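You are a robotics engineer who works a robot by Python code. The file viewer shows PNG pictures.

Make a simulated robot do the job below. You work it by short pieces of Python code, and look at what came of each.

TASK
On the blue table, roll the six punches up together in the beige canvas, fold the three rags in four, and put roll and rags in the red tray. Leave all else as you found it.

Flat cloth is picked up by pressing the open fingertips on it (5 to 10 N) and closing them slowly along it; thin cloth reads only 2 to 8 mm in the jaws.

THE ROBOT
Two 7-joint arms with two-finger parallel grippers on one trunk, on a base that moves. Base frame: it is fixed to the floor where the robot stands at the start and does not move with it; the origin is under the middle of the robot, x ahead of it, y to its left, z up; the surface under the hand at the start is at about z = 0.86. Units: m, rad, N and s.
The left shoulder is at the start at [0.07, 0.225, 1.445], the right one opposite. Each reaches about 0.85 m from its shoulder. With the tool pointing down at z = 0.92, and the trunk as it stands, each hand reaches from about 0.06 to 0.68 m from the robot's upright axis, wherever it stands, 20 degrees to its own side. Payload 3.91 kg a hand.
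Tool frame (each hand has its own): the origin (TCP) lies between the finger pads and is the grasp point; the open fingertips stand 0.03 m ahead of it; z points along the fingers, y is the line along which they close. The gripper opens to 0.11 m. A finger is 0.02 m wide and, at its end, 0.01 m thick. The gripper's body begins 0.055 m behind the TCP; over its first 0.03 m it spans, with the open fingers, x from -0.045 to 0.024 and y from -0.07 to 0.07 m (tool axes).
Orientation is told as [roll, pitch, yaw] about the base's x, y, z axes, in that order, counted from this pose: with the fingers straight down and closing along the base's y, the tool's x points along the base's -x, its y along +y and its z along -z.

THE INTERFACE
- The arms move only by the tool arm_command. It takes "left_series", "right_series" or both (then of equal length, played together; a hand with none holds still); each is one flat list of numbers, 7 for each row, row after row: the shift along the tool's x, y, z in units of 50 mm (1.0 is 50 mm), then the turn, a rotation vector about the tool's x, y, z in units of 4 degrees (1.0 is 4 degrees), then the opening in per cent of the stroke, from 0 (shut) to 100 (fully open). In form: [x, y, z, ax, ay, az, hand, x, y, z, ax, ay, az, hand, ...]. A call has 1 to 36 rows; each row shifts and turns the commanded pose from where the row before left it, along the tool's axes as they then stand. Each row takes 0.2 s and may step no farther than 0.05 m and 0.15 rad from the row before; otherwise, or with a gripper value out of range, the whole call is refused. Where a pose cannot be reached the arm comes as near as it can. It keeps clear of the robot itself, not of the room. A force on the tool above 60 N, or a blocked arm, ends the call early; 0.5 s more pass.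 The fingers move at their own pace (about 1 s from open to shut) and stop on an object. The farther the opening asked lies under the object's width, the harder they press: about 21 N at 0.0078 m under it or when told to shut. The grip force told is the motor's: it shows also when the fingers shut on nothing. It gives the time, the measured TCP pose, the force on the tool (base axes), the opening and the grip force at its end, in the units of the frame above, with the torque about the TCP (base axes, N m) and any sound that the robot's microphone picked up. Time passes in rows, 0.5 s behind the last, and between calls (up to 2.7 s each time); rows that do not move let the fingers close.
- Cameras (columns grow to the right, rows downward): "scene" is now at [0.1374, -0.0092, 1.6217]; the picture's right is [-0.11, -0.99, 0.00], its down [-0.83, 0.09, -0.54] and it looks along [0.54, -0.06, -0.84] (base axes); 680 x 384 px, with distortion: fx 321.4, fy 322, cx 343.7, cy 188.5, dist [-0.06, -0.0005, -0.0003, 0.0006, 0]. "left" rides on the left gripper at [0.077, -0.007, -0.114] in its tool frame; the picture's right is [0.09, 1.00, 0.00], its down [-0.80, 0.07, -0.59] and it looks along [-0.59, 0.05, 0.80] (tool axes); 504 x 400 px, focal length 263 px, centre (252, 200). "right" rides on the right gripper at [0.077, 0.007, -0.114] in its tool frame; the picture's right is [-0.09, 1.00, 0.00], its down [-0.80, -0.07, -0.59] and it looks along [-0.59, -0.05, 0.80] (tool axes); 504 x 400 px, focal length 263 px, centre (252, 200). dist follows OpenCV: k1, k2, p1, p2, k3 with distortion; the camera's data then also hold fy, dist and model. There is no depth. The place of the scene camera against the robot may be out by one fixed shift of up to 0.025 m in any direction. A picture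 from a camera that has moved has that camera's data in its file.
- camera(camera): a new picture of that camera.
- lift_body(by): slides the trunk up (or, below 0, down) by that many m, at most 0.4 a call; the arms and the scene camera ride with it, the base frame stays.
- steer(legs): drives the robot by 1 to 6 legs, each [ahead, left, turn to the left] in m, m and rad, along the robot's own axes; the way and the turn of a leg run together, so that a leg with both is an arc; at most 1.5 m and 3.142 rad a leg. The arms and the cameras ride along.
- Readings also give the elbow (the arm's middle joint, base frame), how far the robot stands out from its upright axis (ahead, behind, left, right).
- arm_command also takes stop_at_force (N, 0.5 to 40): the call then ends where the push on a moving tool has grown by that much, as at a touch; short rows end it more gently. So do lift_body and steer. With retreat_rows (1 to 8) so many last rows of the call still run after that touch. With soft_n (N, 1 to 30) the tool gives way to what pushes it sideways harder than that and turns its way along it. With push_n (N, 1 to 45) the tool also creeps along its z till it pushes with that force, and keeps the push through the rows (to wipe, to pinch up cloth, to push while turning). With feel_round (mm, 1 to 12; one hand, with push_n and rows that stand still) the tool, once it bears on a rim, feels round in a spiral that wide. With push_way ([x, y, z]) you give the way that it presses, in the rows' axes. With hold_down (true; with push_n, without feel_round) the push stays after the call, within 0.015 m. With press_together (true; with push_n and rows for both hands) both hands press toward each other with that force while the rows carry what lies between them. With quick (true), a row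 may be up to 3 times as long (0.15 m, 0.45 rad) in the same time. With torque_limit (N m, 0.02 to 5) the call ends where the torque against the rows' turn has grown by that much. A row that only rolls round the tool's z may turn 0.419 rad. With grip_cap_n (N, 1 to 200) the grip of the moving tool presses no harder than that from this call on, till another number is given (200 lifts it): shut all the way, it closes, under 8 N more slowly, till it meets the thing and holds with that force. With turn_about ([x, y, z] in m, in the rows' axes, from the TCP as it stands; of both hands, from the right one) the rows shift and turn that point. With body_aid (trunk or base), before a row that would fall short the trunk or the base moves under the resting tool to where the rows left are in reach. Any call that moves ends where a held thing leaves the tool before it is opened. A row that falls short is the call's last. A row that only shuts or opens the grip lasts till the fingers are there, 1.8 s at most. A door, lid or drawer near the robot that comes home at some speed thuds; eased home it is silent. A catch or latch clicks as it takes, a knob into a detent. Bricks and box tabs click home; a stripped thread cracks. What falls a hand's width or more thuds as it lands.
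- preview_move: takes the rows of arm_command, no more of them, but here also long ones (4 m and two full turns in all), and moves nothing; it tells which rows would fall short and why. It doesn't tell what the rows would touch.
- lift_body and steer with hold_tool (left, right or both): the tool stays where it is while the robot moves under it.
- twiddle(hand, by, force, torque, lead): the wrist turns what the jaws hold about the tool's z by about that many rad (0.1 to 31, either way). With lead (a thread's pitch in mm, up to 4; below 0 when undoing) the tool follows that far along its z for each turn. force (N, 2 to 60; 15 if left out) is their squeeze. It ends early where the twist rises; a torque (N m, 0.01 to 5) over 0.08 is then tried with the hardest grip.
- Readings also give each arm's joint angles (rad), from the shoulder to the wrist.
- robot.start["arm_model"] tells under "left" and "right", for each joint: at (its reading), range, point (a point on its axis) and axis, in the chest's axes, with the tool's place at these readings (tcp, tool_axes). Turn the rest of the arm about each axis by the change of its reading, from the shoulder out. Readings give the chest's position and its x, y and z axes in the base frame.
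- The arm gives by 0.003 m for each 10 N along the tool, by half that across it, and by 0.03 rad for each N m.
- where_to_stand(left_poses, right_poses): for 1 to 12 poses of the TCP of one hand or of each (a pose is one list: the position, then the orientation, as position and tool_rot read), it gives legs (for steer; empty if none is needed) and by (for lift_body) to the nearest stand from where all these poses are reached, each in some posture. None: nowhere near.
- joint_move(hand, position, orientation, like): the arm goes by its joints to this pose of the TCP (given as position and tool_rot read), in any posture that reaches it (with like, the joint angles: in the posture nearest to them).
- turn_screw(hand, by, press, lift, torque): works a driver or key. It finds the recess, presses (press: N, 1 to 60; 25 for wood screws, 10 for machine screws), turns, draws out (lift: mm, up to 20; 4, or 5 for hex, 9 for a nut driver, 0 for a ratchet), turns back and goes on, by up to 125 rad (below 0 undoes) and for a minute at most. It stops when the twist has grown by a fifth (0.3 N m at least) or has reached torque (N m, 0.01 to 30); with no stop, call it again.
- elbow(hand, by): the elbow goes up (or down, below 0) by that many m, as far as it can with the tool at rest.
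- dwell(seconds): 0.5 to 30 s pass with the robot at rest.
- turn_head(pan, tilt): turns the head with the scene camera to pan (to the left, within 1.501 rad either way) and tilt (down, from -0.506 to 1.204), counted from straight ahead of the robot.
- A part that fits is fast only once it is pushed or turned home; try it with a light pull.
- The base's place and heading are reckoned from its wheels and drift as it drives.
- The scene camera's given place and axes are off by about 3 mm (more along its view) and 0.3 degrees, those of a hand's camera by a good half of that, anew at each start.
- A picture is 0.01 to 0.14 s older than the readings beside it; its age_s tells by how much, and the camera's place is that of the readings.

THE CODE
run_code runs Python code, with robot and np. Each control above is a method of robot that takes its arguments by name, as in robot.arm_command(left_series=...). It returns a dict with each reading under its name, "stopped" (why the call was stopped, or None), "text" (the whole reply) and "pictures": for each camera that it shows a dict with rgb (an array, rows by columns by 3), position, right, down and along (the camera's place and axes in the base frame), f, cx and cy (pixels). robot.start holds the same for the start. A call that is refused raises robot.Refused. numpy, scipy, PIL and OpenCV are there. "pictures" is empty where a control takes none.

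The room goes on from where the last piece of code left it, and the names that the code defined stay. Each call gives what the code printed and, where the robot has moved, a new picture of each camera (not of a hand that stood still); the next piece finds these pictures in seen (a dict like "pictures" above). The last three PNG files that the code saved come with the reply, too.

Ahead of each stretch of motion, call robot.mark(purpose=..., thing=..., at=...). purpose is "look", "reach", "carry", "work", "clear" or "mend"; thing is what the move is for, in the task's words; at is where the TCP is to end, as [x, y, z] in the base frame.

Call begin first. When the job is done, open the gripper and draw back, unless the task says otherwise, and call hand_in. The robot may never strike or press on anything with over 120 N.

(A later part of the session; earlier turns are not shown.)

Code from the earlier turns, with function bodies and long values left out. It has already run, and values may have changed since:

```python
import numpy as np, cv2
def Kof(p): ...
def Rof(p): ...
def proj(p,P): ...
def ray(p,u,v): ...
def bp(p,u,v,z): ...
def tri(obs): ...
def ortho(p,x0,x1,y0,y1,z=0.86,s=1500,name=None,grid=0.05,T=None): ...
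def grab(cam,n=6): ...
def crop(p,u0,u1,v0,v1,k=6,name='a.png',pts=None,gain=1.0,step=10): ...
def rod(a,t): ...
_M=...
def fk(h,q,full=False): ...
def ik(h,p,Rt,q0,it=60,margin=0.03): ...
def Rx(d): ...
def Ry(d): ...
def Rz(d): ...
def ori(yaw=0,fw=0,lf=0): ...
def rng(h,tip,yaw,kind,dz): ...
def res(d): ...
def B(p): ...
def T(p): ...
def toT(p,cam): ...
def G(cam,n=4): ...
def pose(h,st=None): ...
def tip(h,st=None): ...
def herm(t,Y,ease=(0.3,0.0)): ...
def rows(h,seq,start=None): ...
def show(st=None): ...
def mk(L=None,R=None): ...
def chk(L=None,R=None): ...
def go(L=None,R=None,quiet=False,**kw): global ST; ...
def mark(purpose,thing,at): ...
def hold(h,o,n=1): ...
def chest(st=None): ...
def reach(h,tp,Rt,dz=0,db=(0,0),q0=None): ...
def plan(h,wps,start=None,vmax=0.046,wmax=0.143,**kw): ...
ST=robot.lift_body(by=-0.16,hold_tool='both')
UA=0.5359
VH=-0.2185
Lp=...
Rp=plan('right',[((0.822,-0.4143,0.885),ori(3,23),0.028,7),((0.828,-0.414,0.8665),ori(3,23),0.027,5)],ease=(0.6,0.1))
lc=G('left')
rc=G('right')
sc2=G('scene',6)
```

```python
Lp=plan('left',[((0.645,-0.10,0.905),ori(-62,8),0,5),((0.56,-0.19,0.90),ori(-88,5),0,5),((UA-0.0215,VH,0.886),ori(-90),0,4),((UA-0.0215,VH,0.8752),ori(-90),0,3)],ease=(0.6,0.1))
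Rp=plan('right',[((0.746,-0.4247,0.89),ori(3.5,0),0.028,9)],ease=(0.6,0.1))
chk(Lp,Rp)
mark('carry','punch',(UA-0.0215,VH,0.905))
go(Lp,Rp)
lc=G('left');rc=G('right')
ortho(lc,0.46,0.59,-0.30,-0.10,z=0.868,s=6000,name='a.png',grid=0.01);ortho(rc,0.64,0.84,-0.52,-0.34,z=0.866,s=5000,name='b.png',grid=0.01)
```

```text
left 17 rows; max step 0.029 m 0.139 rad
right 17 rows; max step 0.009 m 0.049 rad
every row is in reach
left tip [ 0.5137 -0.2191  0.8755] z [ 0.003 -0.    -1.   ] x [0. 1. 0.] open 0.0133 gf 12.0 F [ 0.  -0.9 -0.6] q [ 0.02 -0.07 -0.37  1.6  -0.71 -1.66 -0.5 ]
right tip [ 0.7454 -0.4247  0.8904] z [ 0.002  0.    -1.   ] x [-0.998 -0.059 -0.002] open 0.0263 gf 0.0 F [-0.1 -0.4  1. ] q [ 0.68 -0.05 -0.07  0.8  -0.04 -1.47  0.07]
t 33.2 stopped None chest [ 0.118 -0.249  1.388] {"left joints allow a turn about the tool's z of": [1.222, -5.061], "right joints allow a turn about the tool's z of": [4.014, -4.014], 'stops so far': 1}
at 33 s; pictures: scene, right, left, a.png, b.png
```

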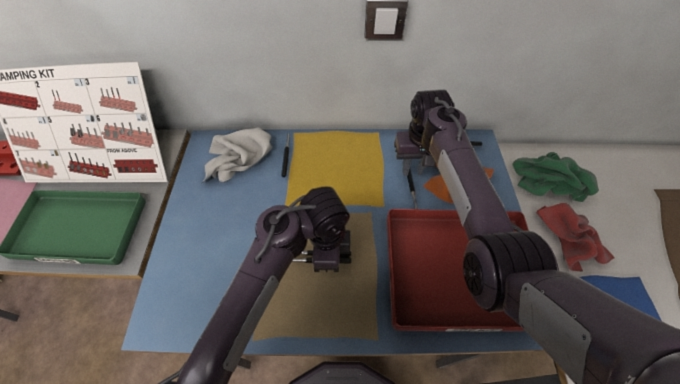

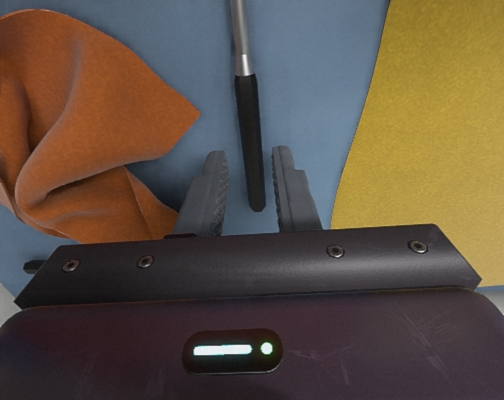

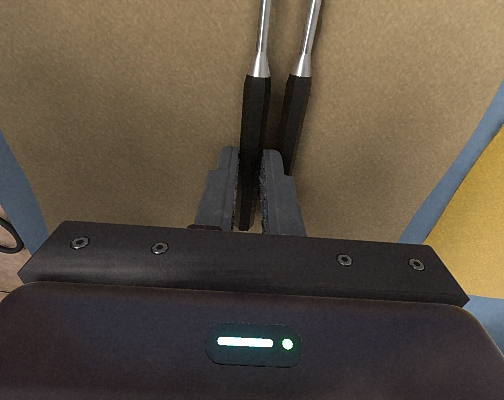

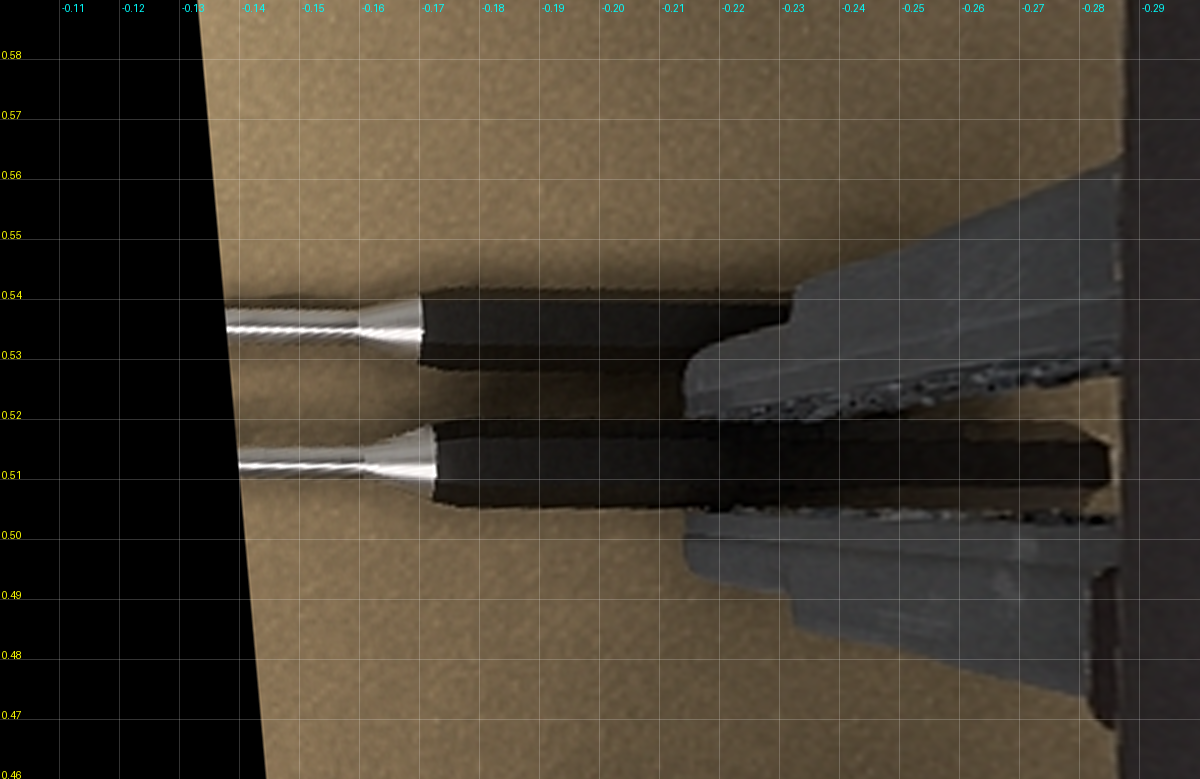

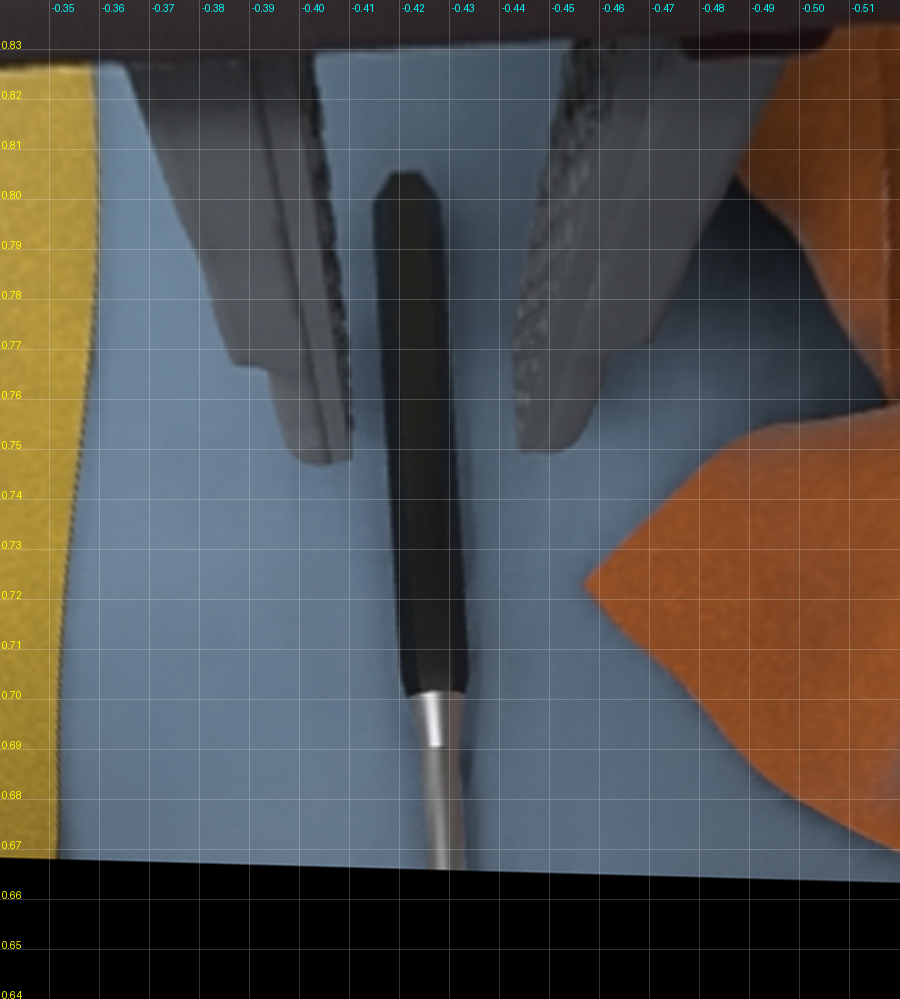

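```python
t0=tip('left')+[0.001,0.0008,-0.0007]
Lp=plan('left',[(t0,None,0.0,1),(t0,None,0.019,1),(t0+[0,0,0.0003],None,0.019,2),(t0+[0.004,0.003,0.028],ori(-88,2),0.022,2),((0.66,-0.15,0.915),ori(-50,12),0.024,6),((0.797,-0.0925,0.895),ori(1,18),0.026,7)])
Rp=plan('right',[((0.749,-0.4247,0.8632),ori(3.5,0),0.026,5),(None,None,0.026,1),(None,None,0.0,1),(None,None,0.0,5)],ease=(0.6,0.1))
chk(Lp,Rp)
mark('reach','punch',(0.797,-0.0925,0.925))
go(Lp,Rp,grip_cap_n=12)
lc=G('left');rc=G('right');sc=G('scene')
ortho(lc,0.70,0.94,-0.2,0.12,z=0.866,s=4000,name='a.png',grid=0.01);ortho(sc,0.44,0.62,-0.34,-0.06,z=0.868,s=4000,name='b.png',grid=0.01)
```

```text
left 19 rows; max step 0.032 m 0.141 rad
right 19 rows; max step 0.007 m 0.001 rad
every row is in reach
left tip [ 0.7971 -0.0912  0.8941] z [ 0.306  0.005 -0.952] x [-0.952 -0.016 -0.306] open 0.0252 gf 0.1 F [-1.  -2.6 -1. ] q [ 0.61 -0.05 -0.16  0.88  0.02 -1.18  0.16]
right tip [ 0.7495 -0.4243  0.8634] z [-0.002 -0.    -1.   ] x [-0.998 -0.059  0.002] open 0.0133 gf 12.2 F [ 0.9 -0.7  1.6] q [ 0.73 -0.05 -0.07  0.64 -0.04 -1.37  0.07]
t 38.0 stopped None chest [ 0.119 -0.249  1.388] {"left joints allow a turn about the tool's z of": [5.585, -1.396], "right joints allow a turn about the tool's z of": [3.84, -3.84], 'stops so far': 1}
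at 38 s; pictures: scene, right, left, a.png, b.png
```

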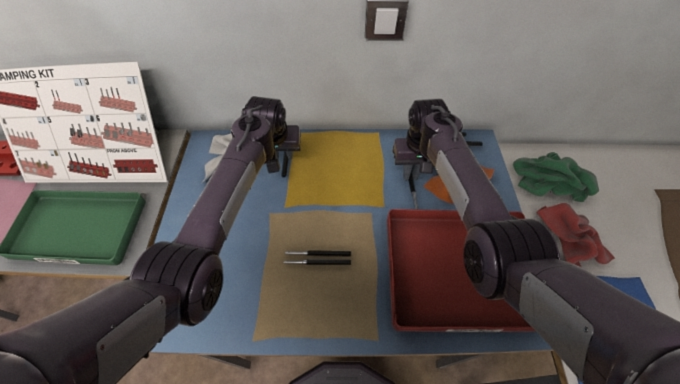

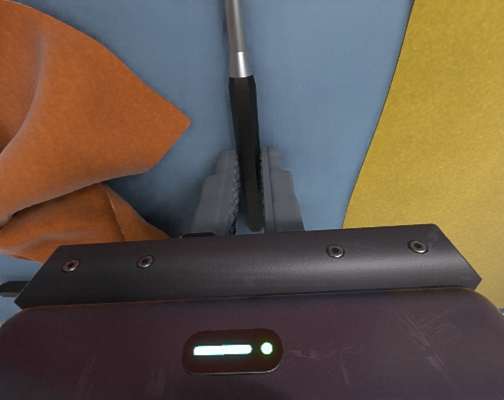

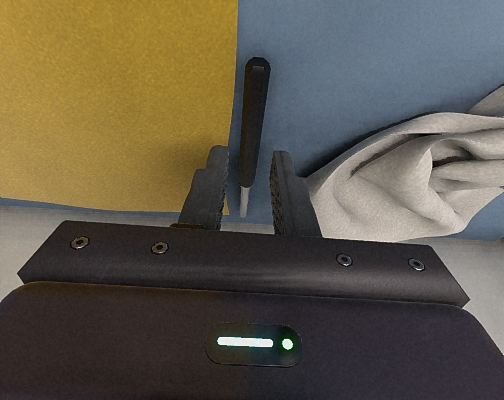

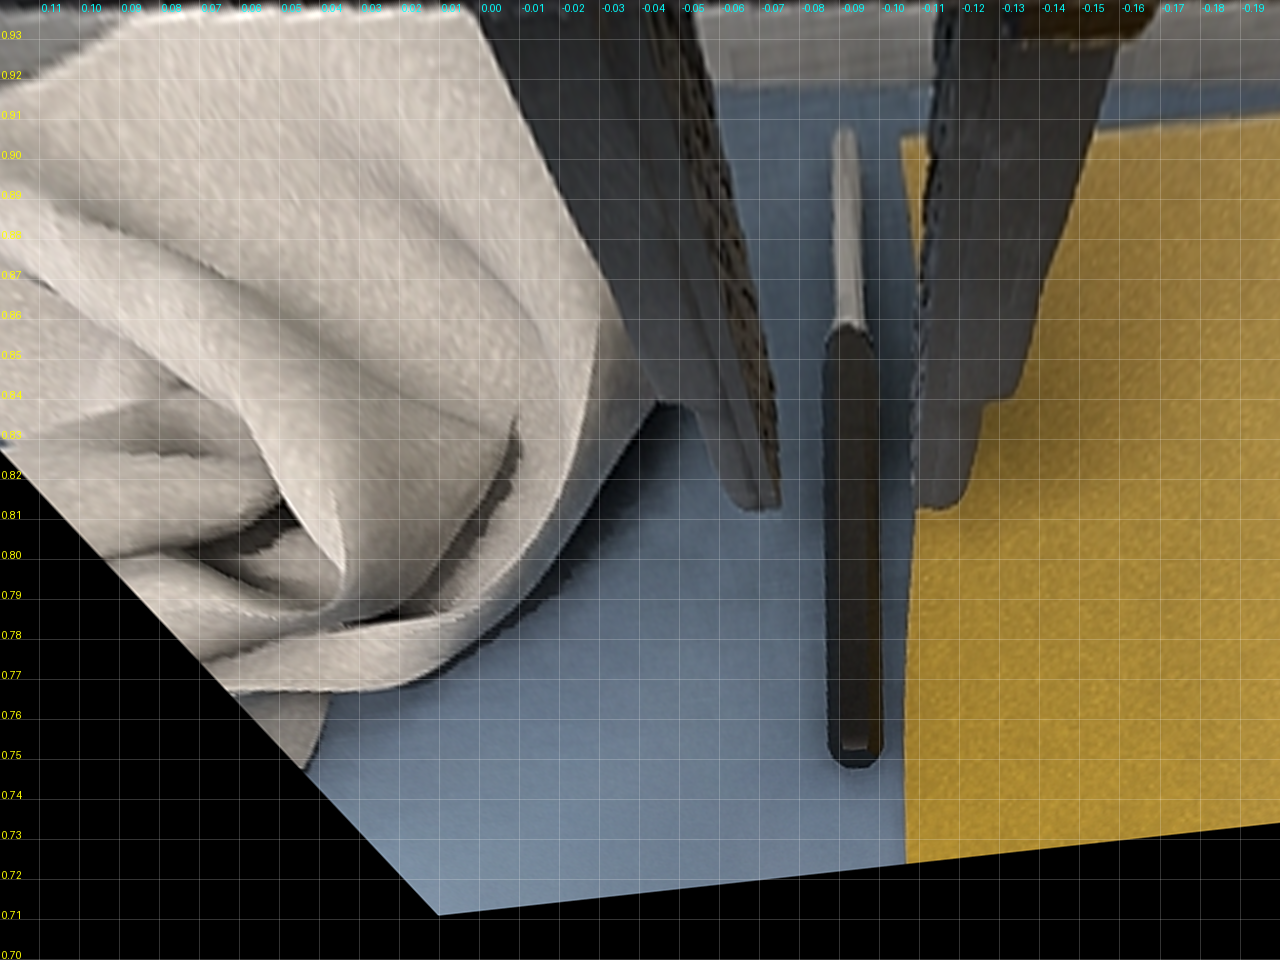

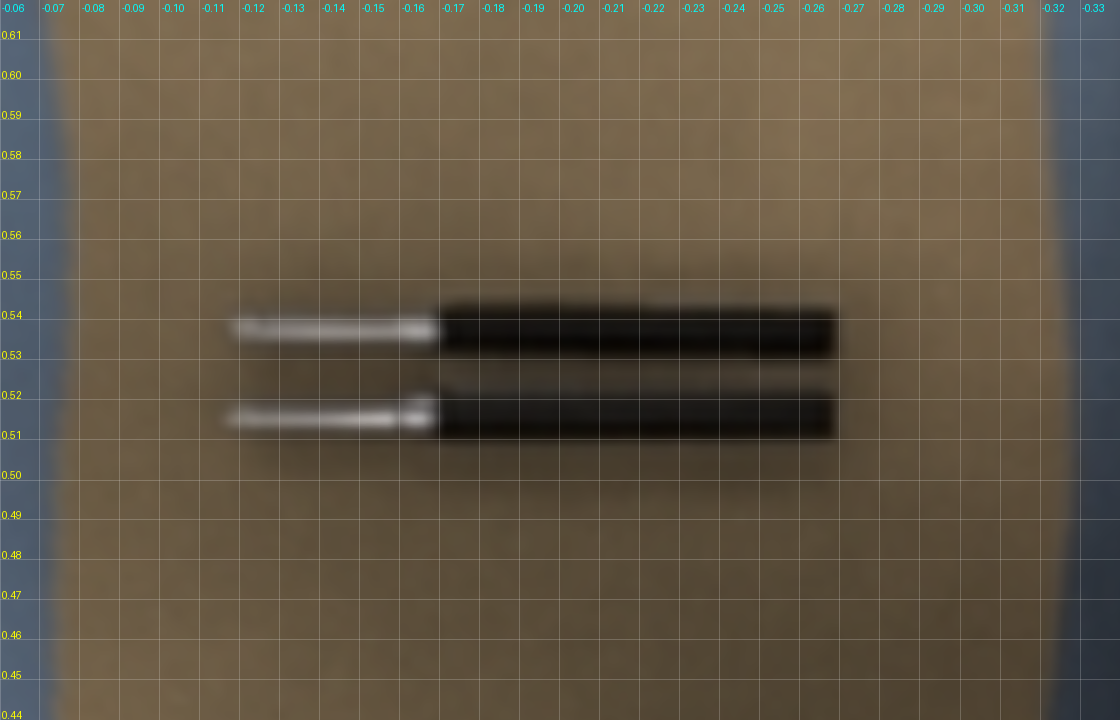

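```python
UC=0.5253
Rp=plan('right',[((0.748,-0.42,0.905),ori(-5,2),0,3),((0.68,-0.33,0.92),ori(-55,6),0,6),((0.55,-0.228,0.905),ori(-88,2),0,6),((UC,VH,0.882),ori(-90),0,4)],ease=(0.6,0.2))
Lp=plan('left',[((0.804,-0.0925,0.8664),ori(1,18),0.024,5),(None,None,0.024,1),(None,None,0.0,1),(None,None,0.0,5)],ease=(0.6,0.1))
chk(Lp,Rp)
mark('carry','punch',(UC,VH,0.905))
go(Lp,Rp,grip_cap_n=12)
lc=G('left');rc=G('right')
ortho(rc,0.46,0.59,-0.30,-0.10,z=0.868,s=6000,name='a.png',grid=0.01);crop(lc,170,340,30,240,k=5,name='b.png',gain=1.6)
```

```text
left 21 rows; max step 0.008 m 0.002 rad
right 21 rows; max step 0.034 m 0.124 rad
every row is in reach
left tip [ 0.8041 -0.0926  0.8661] z [ 0.311 -0.004 -0.95 ] x [-0.95  -0.02  -0.311] open 0.0133 gf 12.2 F [-1.9 -1.   0.8] q [ 0.68 -0.06 -0.14  0.69  0.01 -1.06  0.16]
right tip [ 0.5244 -0.2202  0.8823] z [ 0.005 -0.002 -1.   ] x [-0.009  1.    -0.002] open 0.0133 gf 11.9 F [-1.2 -0.2 -2.1] q [ 0.22 -0.12 -0.86  1.38  1.08 -1.66  1.35]
t 43.4 stopped None chest [ 0.118 -0.248  1.388] {"left joints allow a turn about the tool's z of": [5.585, -5.411], "right joints allow a turn about the tool's z of": [0.175, -4.189], 'stops so far': 1}
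at 43 s; pictures: scene, right, left, a.png, b.png
```

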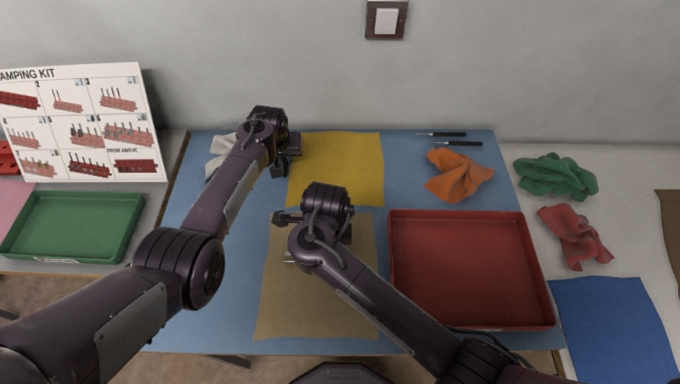

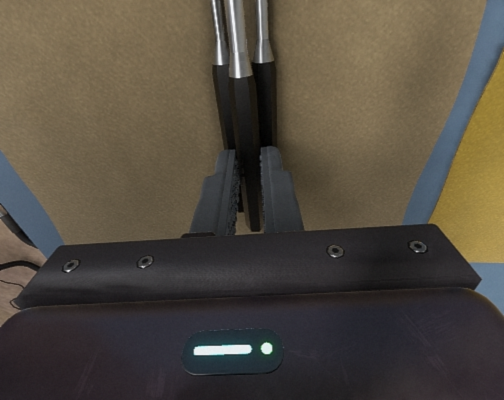

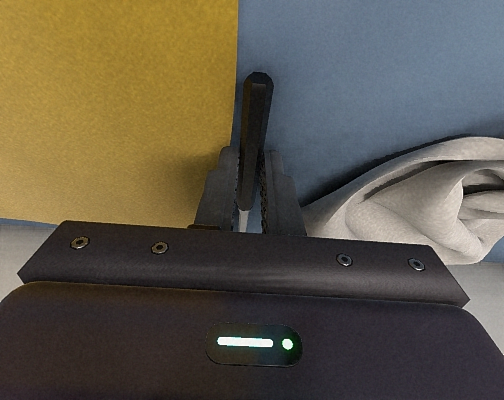

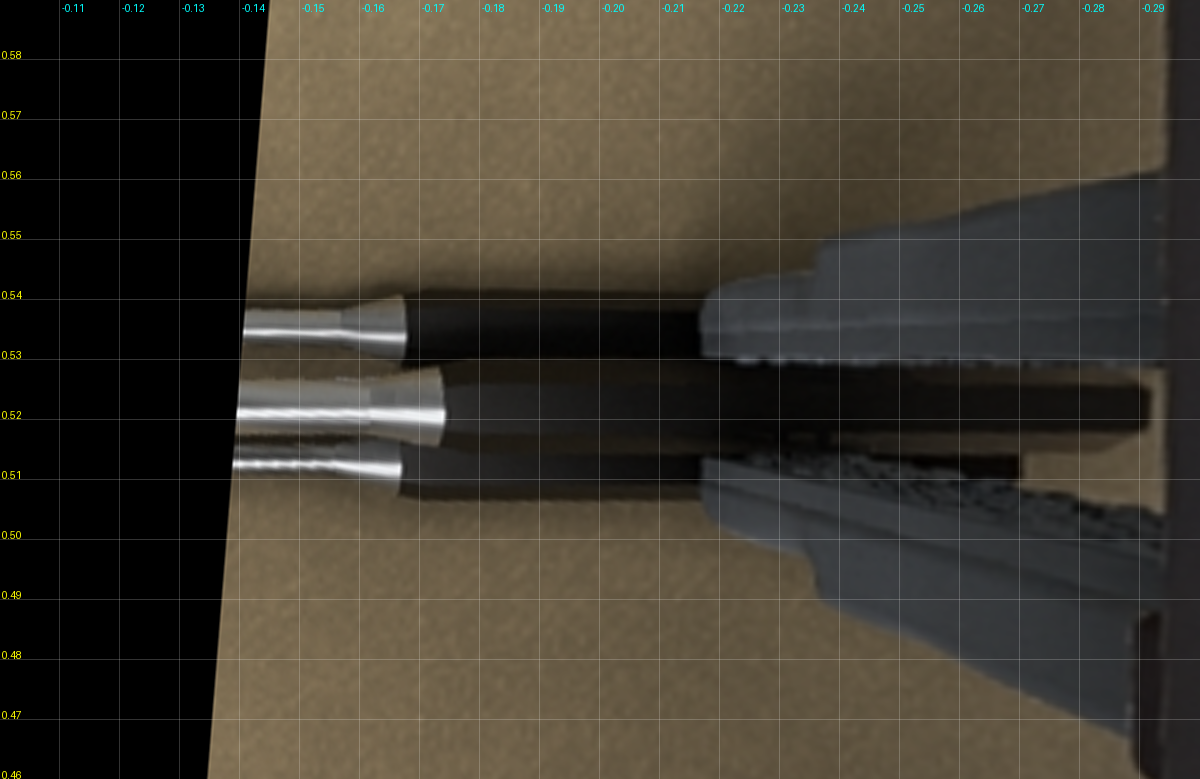

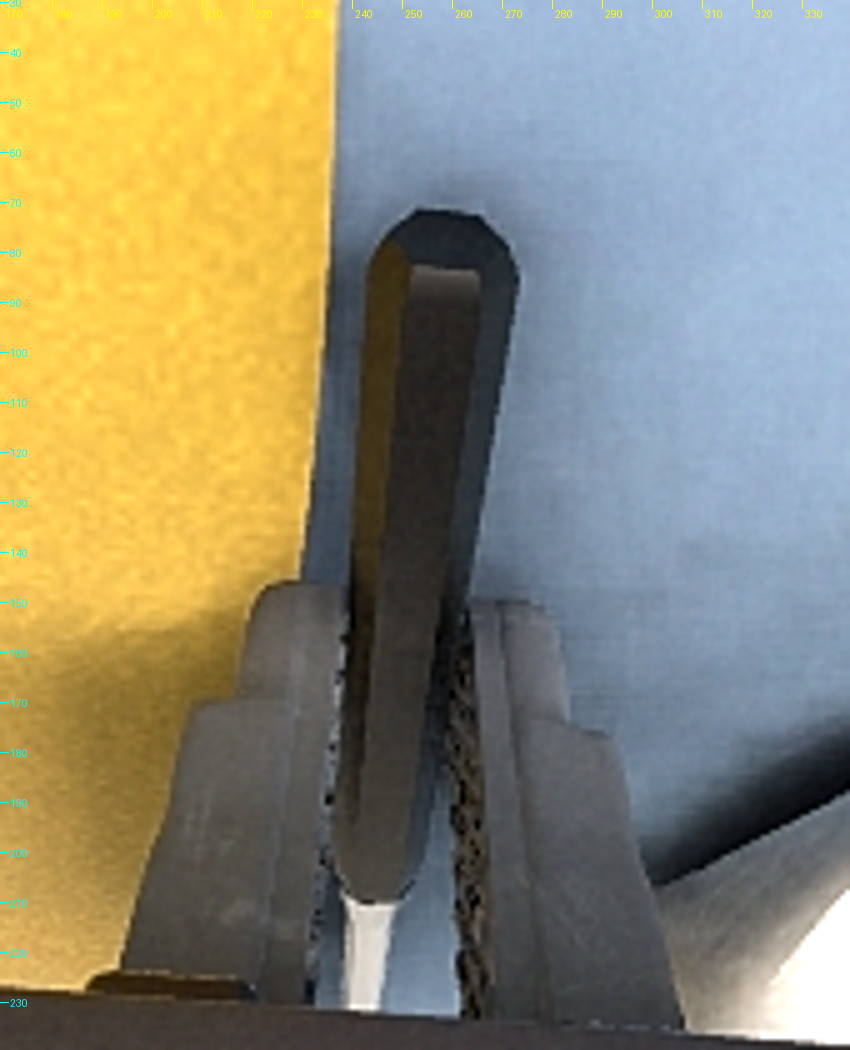

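```python
t0=np.array([0.5256,VH-0.001,0.8752])
Rp=plan('right',[(t0,ori(-90),0,2),(t0,None,0,1),(t0,None,0.019,1),(t0+[0,0,0.0003],None,0.019,2),(t0+[0.004,-0.003,0.028],ori(-90,2),0.022,2),((0.66,-0.42,0.955),ori(-90,16),0.024,7),((0.77,-0.56,0.96),ori(-92,26),0.026,6)])
RD=Rz(89)@ori(1,18)
Lp=plan('left',[(None,None,0,3),((0.795,-0.094,0.90),ori(1,18),0,3),((0.72,-0.10,0.925),Rz(25)@ori(1,18),0,5),((0.57,-0.195,0.915),Rz(78)@ori(1,18),0,8),((0.535,VH,0.891),RD,0,4)],ease=(0.0,0.2))
chk(Lp,Rp)
mark('carry','punch',(0.535,VH-0.009,0.92))
go(Lp,Rp,grip_cap_n=12)
lc=G('left');rc=G('right')
ortho(lc,0.46,0.59,-0.32,-0.10,z=0.876,s=6000,name='a.png',grid=0.01);crop(lc,170,340,30,240,k=5,name='b.png',gain=1.8)
```

```text
left 23 rows; max step 0.026 m 0.134 rad
right 23 rows; max step 0.044 m 0.039 rad
every row is in reach
left tip [ 0.8041 -0.0925  0.8661] z [ 0.311 -0.004 -0.95 ] x [-0.95  -0.02  -0.311] open 0.0133 gf 11.9 F [-1.7 -0.6  0.8] q [ 0.68 -0.06 -0.14  0.69  0.01 -1.06  0.16]
right tip [ 0.5242 -0.2195  0.8804] z [-0.004 -0.002 -1.   ] x [ 0.     1.    -0.002] open 0.0133 gf 12.6 F [-1.1  0.1 -0.6] q [ 0.22 -0.13 -0.85  1.37  1.08 -1.66  1.35]
t 44.2 stopped stopped in row 2 (right hand): the arm was blocked (arm near the robot's body); the commanded pose is now the measured one chest [ 0.118 -0.248  1.388] {"left joints allow a turn about the tool's z of": [5.585, -2.094], "right joints allow a turn about the tool's z of": [0.0, -4.189], 'stops so far': 2, 'stopped in row 2 (right hand)': "the arm was blocked (arm near the robot's body); the commanded pose is now the measured one"}
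at 44 s; pictures: scene, a.png, b.png
```

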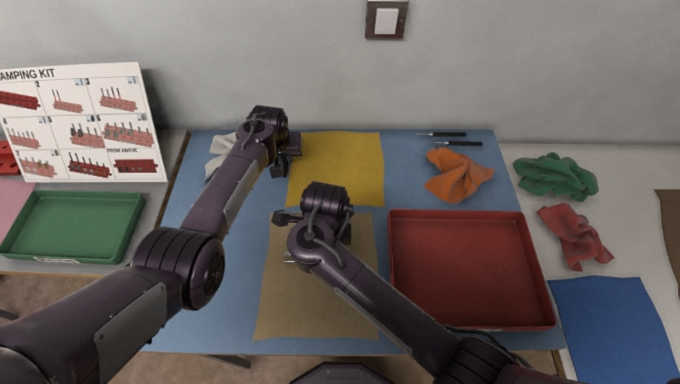

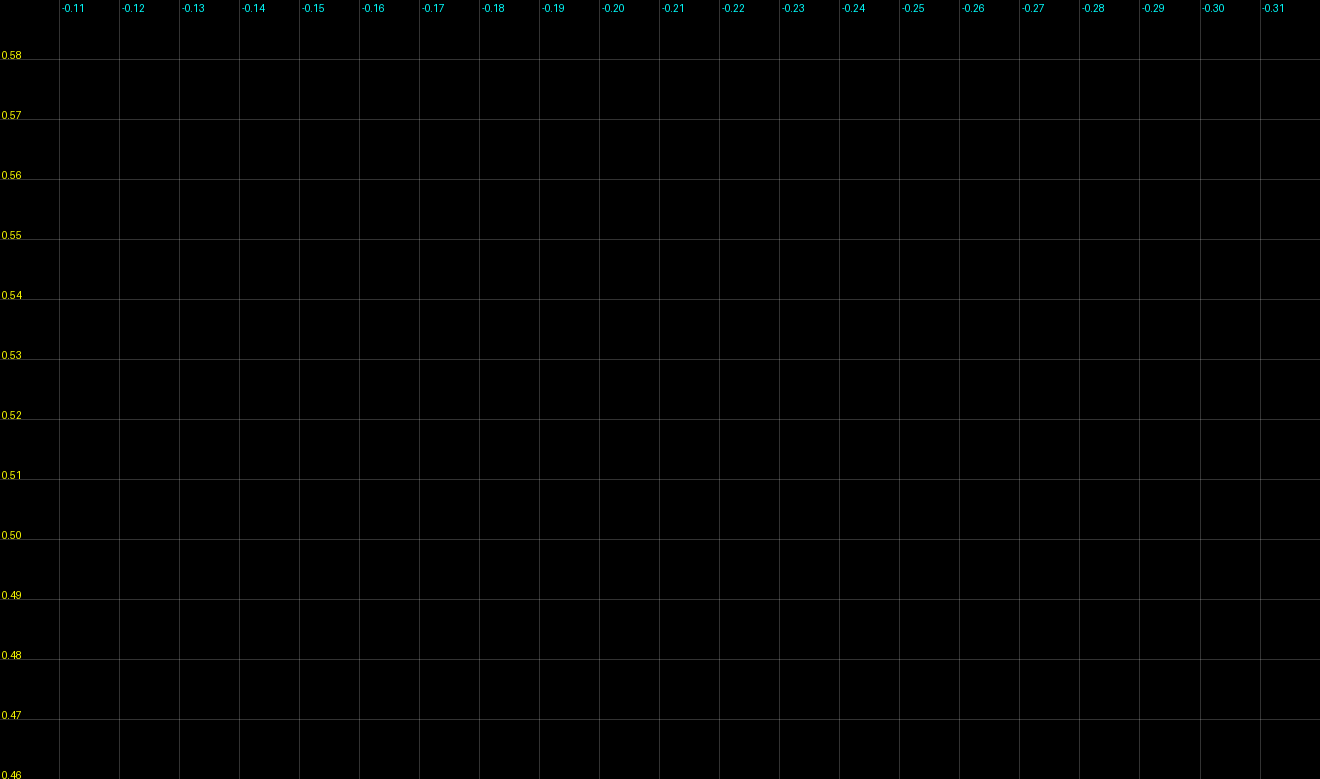

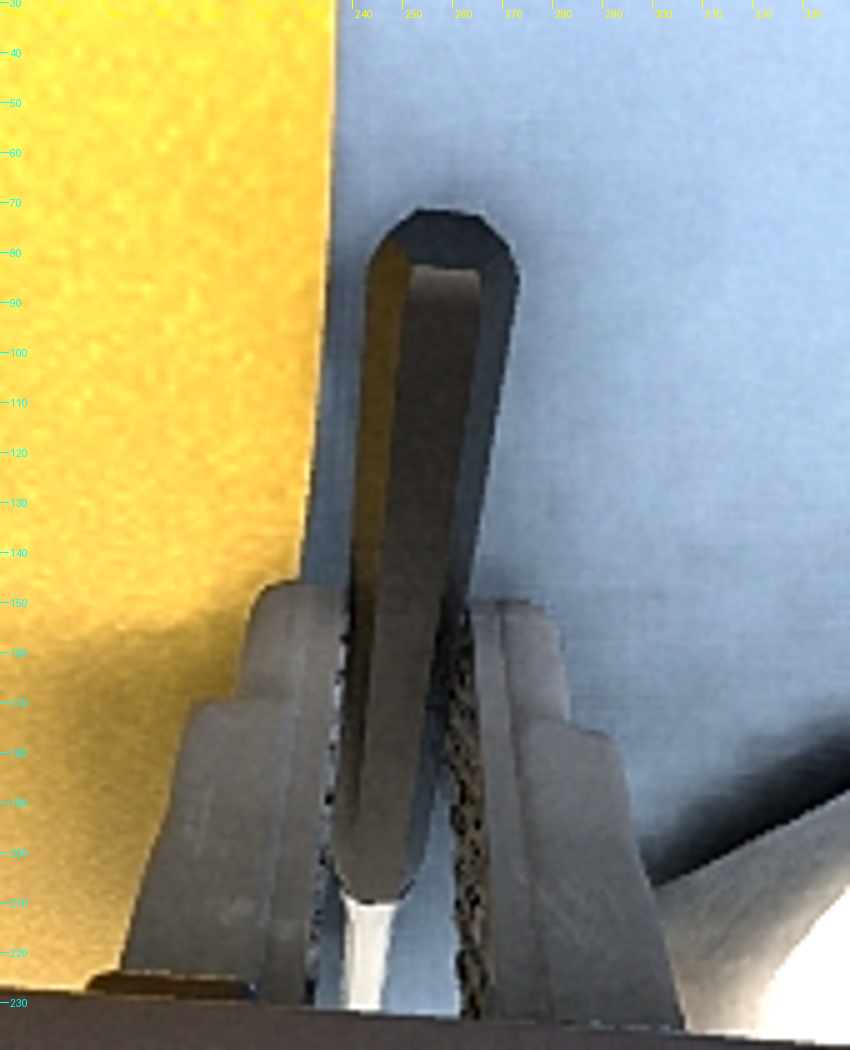

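```python
print(T(ST['right_elbow']),T(ST['left_elbow']))
t=tip('right')
for nm,wp in dict(down=[(t-[0,0,.005],None,0,2)],away=[(t,ori(-90,-40),0,8)],toward=[(t,ori(-90,40),0,8)],yawm=[(t,ori(-130),0,8)],yawp=[(t,ori(-50),0,8)],up=[(t+[0,0,.08],None,0,8)],near=[(t+[-.1,0,0],None,0,8)]).items():
    print('==',nm);r=chk(R=plan('right',wp))
print({k:v for k,v in r.items()})
```

```text
[ 0.26083512 -0.41916827  1.103     ] [ 0.385907   -0.04538488  1.168     ]
== down
right 2 rows; max step 0.003 m 0.000 rad
every row is in reach
== away
right 8 rows; max step 0.003 m 0.096 rad
right hand would fall short: row 2, 3, 4, 5, 6, 7, 8 (row 2: the arm would meet the robot's body; short by 0.002 m and 0.087 rad; the last pose is in reach with the trunk moved by -0.15 m; with body_aid the robot looks for a place from which the rows are in reach)
== toward
right 8 rows; max step 0.003 m 0.097 rad
every row is in reach
== yawm
right 8 rows; max step 0.000 m 0.097 rad
every row is in reach
== yawp
right 8 rows; max step 0.000 m 0.097 rad
every row is in reach
== up
right 8 rows; max step 0.012 m 0.000 rad
every row is in reach
== near
right 8 rows; max step 0.016 m 0.000 rad
every row is in reach
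{'stopped': None, 'text': 'every row is in reach', 'every row is in reach': '', 'pictures': {}}
at 44 s; pictures: scene
```

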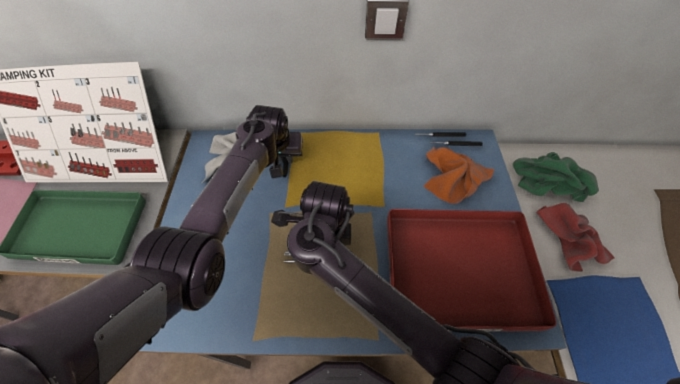

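```python
for h in _M: _M[h]['rg'][5,0]=-1.67
t0=np.array([0.5259,VH-0.001,0.8762])
Rp=plan('right',[(t0,ori(-90,5),0,3),(t0,None,0.019,1),(t0+[0,0,0.0003],None,0.019,2),(t0+[0.003,-0.003,0.028],ori(-90,14),0.022,3),((0.66,-0.42,0.955),ori(-90,24),0.024,7),((0.77,-0.56,0.96),ori(-92,26),0.026,6)])
Lp=plan('left',[(None,None,0,3),((0.795,-0.094,0.90),ori(1,18),0,3),((0.72,-0.10,0.925),Rz(25)@ori(1,18),0,5),((0.57,-0.195,0.915),Rz(78)@ori(1,18),0,8),((0.535,VH,0.891),RD,0,4)],ease=(0.0,0.2))
def track(h,seq,dz=0,db=(0,0),pr=True,q0=None):
    c,C=chest();c=c+[db[0],db[1],dz];q=np.array(ST[h+'_joint angles'] if q0 is None else q0);out=[]
    for p,Rr,o in seq:
        q,e=ik(h,C.T@(p-c),C.T@Rr,q);out.append(np.r_[q,e*1000])
    out=np.array(out)
    if pr: print(h,'min J6 %.2f max err %.1f'%(out[:,5].min(),out[:,7].max()),'last',out[-1].round(2))
    return out
np.set_printoptions(linewidth=200,suppress=True)
print(track('left',Lp).round(2));print(track('right',Rp).round(2))
chk(Lp,Rp)
```

```text
left min J6 -1.64 max err 46.1 last [ 0.24  0.08 -0.82  1.45 -0.   -1.64  2.35 45.14]
[[ 0.7  -0.07 -0.14  0.65  0.01 -1.04  0.16  0.21]
 [ 0.7  -0.07 -0.14  0.65  0.01 -1.04  0.16  0.21]
 [ 0.7  -0.07 -0.14  0.65  0.01 -1.04  0.16  0.21]
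 [ 0.68 -0.06 -0.14  0.7   0.01 -1.07  0.16  0.09]
 [ 0.65 -0.06 -0.15  0.8   0.01 -1.13  0.16  0.02]
 [ 0.62 -0.06 -0.15  0.88  0.02 -1.19  0.16  0.01]
 [ 0.58 -0.05 -0.17  0.96  0.04 -1.23  0.18  0.01]
 [ 0.53 -0.04 -0.21  1.06  0.11 -1.28  0.23  0.02]
 [ 0.48 -0.03 -0.27  1.15  0.2  -1.33  0.3   0.03]
 [ 0.43 -0.01 -0.34  1.23  0.3  -1.38  0.37  0.03]
 [ 0.41  0.02 -0.41  1.29  0.39 -1.43  0.45  0.02]
 [ 0.39  0.05 -0.49  1.33  0.49 -1.47  0.54  0.02]
 [ 0.38  0.08 -0.6   1.36  0.59 -1.53  0.65  0.02]
 [ 0.4   0.1  -0.71  1.38  0.7  -1.6   0.77  0.02]
 [ 0.36  0.14 -0.69  1.46  0.22 -1.64  1.36  4.95]
 [ 0.33  0.14 -0.69  1.48 -0.   -1.64  1.71 17.48]
 [ 0.31  0.14 -0.73  1.49 -0.   -1.64  1.87 28.48]
 [ 0.29  0.13 -0.75  1.5  -0.   -1.64  2.   37.21]
 [ 0.27  0.12 -0.77  1.5  -0.   -1.64  2.1  43.24]
 [ 0.26  0.11 -0.79  1.5  -0.   -1.64  2.18 45.98]
 [ 0.25  0.1  -0.81  1.48 -0.   -1.64  2.25 46.06]
 [ 0.24  0.09 -0.82  1.47 -0.   -1.64  2.3  45.18]
 [ 0.24  0.08 -0.82  1.45 -0.   -1.64  2.35 45.14]]
right min J6 -1.61 max err 0.3 last [ 0.48 -0.12  0.32  1.29  0.4  -1.26  0.9   0.01]
[[ 0.2  -0.13 -0.85  1.38  1.08 -1.61  1.35  0.27]
 [ 0.18 -0.13 -0.85  1.4   1.09 -1.56  1.34  0.01]
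 [ 0.17 -0.13 -0.85  1.4   1.09 -1.54  1.34  0.09]
 [ 0.17 -0.13 -0.85  1.4   1.09 -1.54  1.34  0.09]
 [ 0.17 -0.13 -0.85  1.4   1.09 -1.54  1.34  0.05]
 [ 0.17 -0.13 -0.85  1.4   1.09 -1.54  1.34  0.23]
 [ 0.17 -0.11 -0.88  1.44  1.11 -1.53  1.35  0.  ]
 [ 0.17 -0.07 -0.94  1.5   1.15 -1.51  1.36  0.01]
 [ 0.18 -0.03 -1.    1.56  1.19 -1.49  1.38  0.02]
 [ 0.19  0.01 -1.01  1.6   1.21 -1.49  1.37  0.  ]
 [ 0.18  0.05 -0.96  1.65  1.19 -1.48  1.34  0.05]
 [ 0.15  0.07 -0.85  1.7   1.14 -1.46  1.29  0.09]
 [ 0.1   0.06 -0.7   1.74  1.05 -1.43  1.22  0.09]
 [ 0.07  0.02 -0.53  1.75  0.95 -1.4   1.14  0.07]
 [ 0.07 -0.03 -0.36  1.74  0.84 -1.38  1.08  0.05]
 [ 0.1  -0.08 -0.22  1.71  0.75 -1.36  1.02  0.02]
 [ 0.15 -0.12 -0.1   1.66  0.67 -1.34  0.99  0.02]
 [ 0.21 -0.14  0.02  1.59  0.6  -1.33  0.96  0.03]
 [ 0.29 -0.15  0.12  1.51  0.53 -1.31  0.93  0.03]
 [ 0.37 -0.15  0.21  1.43  0.47 -1.29  0.92  0.02]
 [ 0.43 -0.13  0.28  1.35  0.43 -1.27  0.91  0.01]
 [ 0.48 -0.12  0.32  1.29  0.4  -1.26  0.9   0.01]]
left 23 rows; max step 0.026 m 0.134 rad
right 23 rows; max step 0.044 m 0.068 rad
every row is in reach
at 44 s; pictures: scene
```

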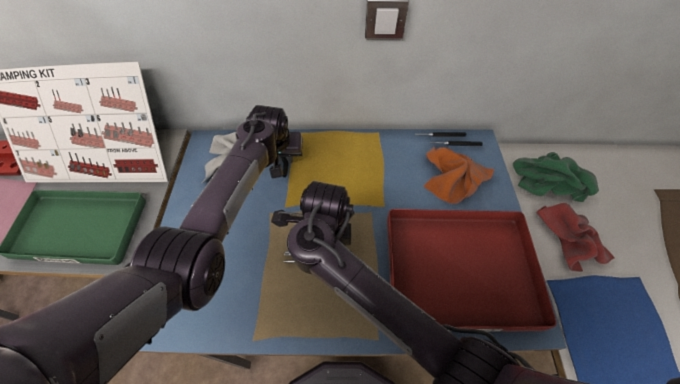

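```python
def sols(h,tp,Rt,dz=0,db=(0,0),n=60,pr=False):
    c,C=chest();c=c+[db[0],db[1],dz];p=C.T@(np.array(tp)-0.03*Rt[:,2]-c);rs=np.random.RandomState(1);m=_M[h];out=[]
    for k in range(n):
        q=np.array([rs.uniform(-.3,1.3),rs.uniform(-.1,1.3),rs.uniform(-1.5,1.0),rs.uniform(.6,2),rs.uniform(-1.2,1.2),rs.uniform(-1.6,-.6),rs.uniform(-2,2)])
        q,e=ik(h,p,C.T@Rt,q,it=50)
        if e<1e-3:
            el=C@fk(h,q,True)[2][3]+c;out.append(np.r_[q,el])
    out=np.array(out)
    if len(out): out=out[np.argsort(out[:,9])]
    if pr: print(out[::max(1,len(out)//8)].round(2))
    return out
for fw in(0,10,15):
  for dz in(0,0.057):
    print('fw',fw,'dz',dz);sols('left',(0.535,VH,0.885),Ry(-fw)@RD,dz=dz,pr=True)
```

```text
fw 0 dz 0
[[ 1.26 -0.07 -1.94  1.14 -1.43 -0.25 -1.85  0.46 -0.06  1.29]
 [ 1.26 -0.07 -1.94  1.14 -1.43 -0.25 -1.85  0.46 -0.06  1.29]
 [ 1.33 -0.1  -2.06  1.17 -1.36 -0.13 -1.79  0.47 -0.07  1.31]]
fw 0 dz 0.057
[[ 0.33 -0.07 -1.    1.12  0.86 -1.64  1.65  0.29 -0.06  1.17]
 [ 0.34 -0.08 -1.    1.11  0.9  -1.64  1.62  0.29 -0.06  1.17]
 [ 0.34 -0.08 -1.    1.11  0.9  -1.64  1.62  0.29 -0.06  1.17]
 [ 0.34 -0.08 -1.    1.11  0.9  -1.64  1.62  0.29 -0.06  1.17]
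 [ 0.34 -0.08 -1.    1.11  0.9  -1.64  1.62  0.29 -0.06  1.17]
 [ 0.42 -0.07 -0.69  1.04 -1.1  -1.62 -2.97  0.32 -0.06  1.18]
 [ 0.34 -0.3  -0.83  0.87  1.44 -1.42  1.01  0.29 -0.12  1.18]
 [ 0.34 -0.3  -0.83  0.87  1.44 -1.42  1.01  0.29 -0.12  1.18]
 [ 0.58 -0.08 -0.84  0.87 -1.43 -1.44 -2.57  0.36 -0.06  1.2 ]]
fw 10 dz 0
[[ 1.29 -0.06 -2.02  1.3  -1.38 -0.38 -1.65  0.47 -0.06  1.3 ]]
fw 10 dz 0.057
[[ 0.31  0.06 -1.12  1.29  0.66 -1.57  2.    0.28 -0.02  1.16]
 [ 0.31  0.09 -1.09  1.32  0.42 -1.58  2.21  0.28 -0.01  1.16]
 [ 0.31  0.11 -1.06  1.34  0.24 -1.58  2.37  0.28 -0.01  1.16]
 [ 0.3  -0.04 -1.12  1.17  1.11 -1.51  1.57  0.28 -0.05  1.16]
 [ 0.32  0.12 -0.99  1.34 -0.18 -1.58  2.71  0.29 -0.    1.16]
 [ 0.25 -0.19 -0.95  1.07  1.37 -1.33  1.2   0.27 -0.1   1.17]
 [ 0.15 -0.37 -0.65  1.04  1.42 -1.02  0.95  0.24 -0.14  1.18]
 [ 0.15 -0.37 -0.65  1.04  1.42 -1.02  0.95  0.24 -0.14  1.18]
 [ 0.62  0.03 -1.13  1.06 -1.38 -1.32 -2.34  0.37 -0.03  1.21]]
fw 15 dz 0
[[ 1.29 -0.07 -2.06  1.35 -1.37 -0.46 -1.56  0.47 -0.06  1.3 ]]
fw 15 dz 0.057
[[ 0.24 -0.1  -1.07  1.15  1.3  -1.34  1.39  0.26 -0.07  1.16]
 [ 0.3   0.03 -1.2   1.25  1.   -1.49  1.78  0.28 -0.03  1.16]
 [ 0.32  0.12 -1.2   1.34  0.6  -1.53  2.16  0.29 -0.01  1.16]
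 [ 0.33  0.16 -1.17  1.38  0.28 -1.54  2.44  0.29  0.01  1.16]
 [ 0.34  0.17 -1.14  1.39  0.08 -1.55  2.61  0.29  0.01  1.17]
 [ 0.1  -0.32 -0.72  1.12  1.38 -0.98  1.05  0.23 -0.13  1.17]
 [ 0.07 -0.37 -0.64  1.12  1.37 -0.89  0.99  0.22 -0.14  1.17]
 [ 0.07 -0.37 -0.64  1.12  1.37 -0.89  0.99  0.22 -0.14  1.17]
 [ 0.62  0.07 -1.22  1.15 -1.3  -1.34 -2.32  0.36 -0.02  1.2 ]]
at 44 s; pictures: none, as the robot has not moved
```

```python
RD=Rz(-91)@ori(1,18);VD=-0.189
Lp=plan('left',[(None,None,0,4),((0.795,-0.094,0.90),ori(1,18),0,3),((0.72,-0.11,0.92),Rz(-25)@ori(1,18),0,5),((0.57,-0.175,0.912),Rz(-78)@ori(1,18),0,8),((0.535,VD,0.891),RD,0,4)],ease=(0.0,0.2))
track('left',Lp);track('right',Rp)
chk(Lp,Rp)
mark('carry','punch',(0.535,VD+0.009,0.92))
go(Lp,Rp,grip_cap_n=12)
lc=G('left');rc=G('right')
ortho(lc,0.46,0.59,-0.30,-0.08,z=0.876,s=6000,name='a.png',grid=0.01);crop(lc,170,340,30,240,k=5,name='b.png',gain=1.8)
```

```text
left min J6 -1.64 max err 0.3 last [-0.02 -0.37  0.19  1.64 -0.89 -1.64 -0.88  0.06]
right min J6 -1.61 max err 0.3 last [ 0.48 -0.12  0.32  1.29  0.4  -1.26  0.9   0.01]
left 24 rows; max step 0.022 m 0.131 rad
right 24 rows; max step 0.044 m 0.068 rad
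every row is in reach
left tip [ 0.5345 -0.1893  0.8909] z [-0.008 -0.311 -0.95 ] x [ 0.002  0.95  -0.311] open 0.0133 gf 11.9 F [-1.6 -1.5 -1.9] q [ 0.68  0.58 -1.09  1.59 -1.23 -0.46  0.64]
right tip [ 0.7702 -0.5605  0.9603] z [ 0.439  0.004 -0.899] x [0.028 0.999 0.018] open 0.0252 gf 0.0 F [ 0.6  1.1 -0.5] q [ 0.47 -0.13  0.32  1.31  0.42 -1.26  0.88]
t 52.3 stopped None chest [ 0.118 -0.248  1.387] {"left joints allow a turn about the tool's z of": [4.363, -2.443], "right joints allow a turn about the tool's z of": [0.698, -6.283], 'stops so far': 2}
at 52 s; pictures: scene, right, left, a.png, b.png
```

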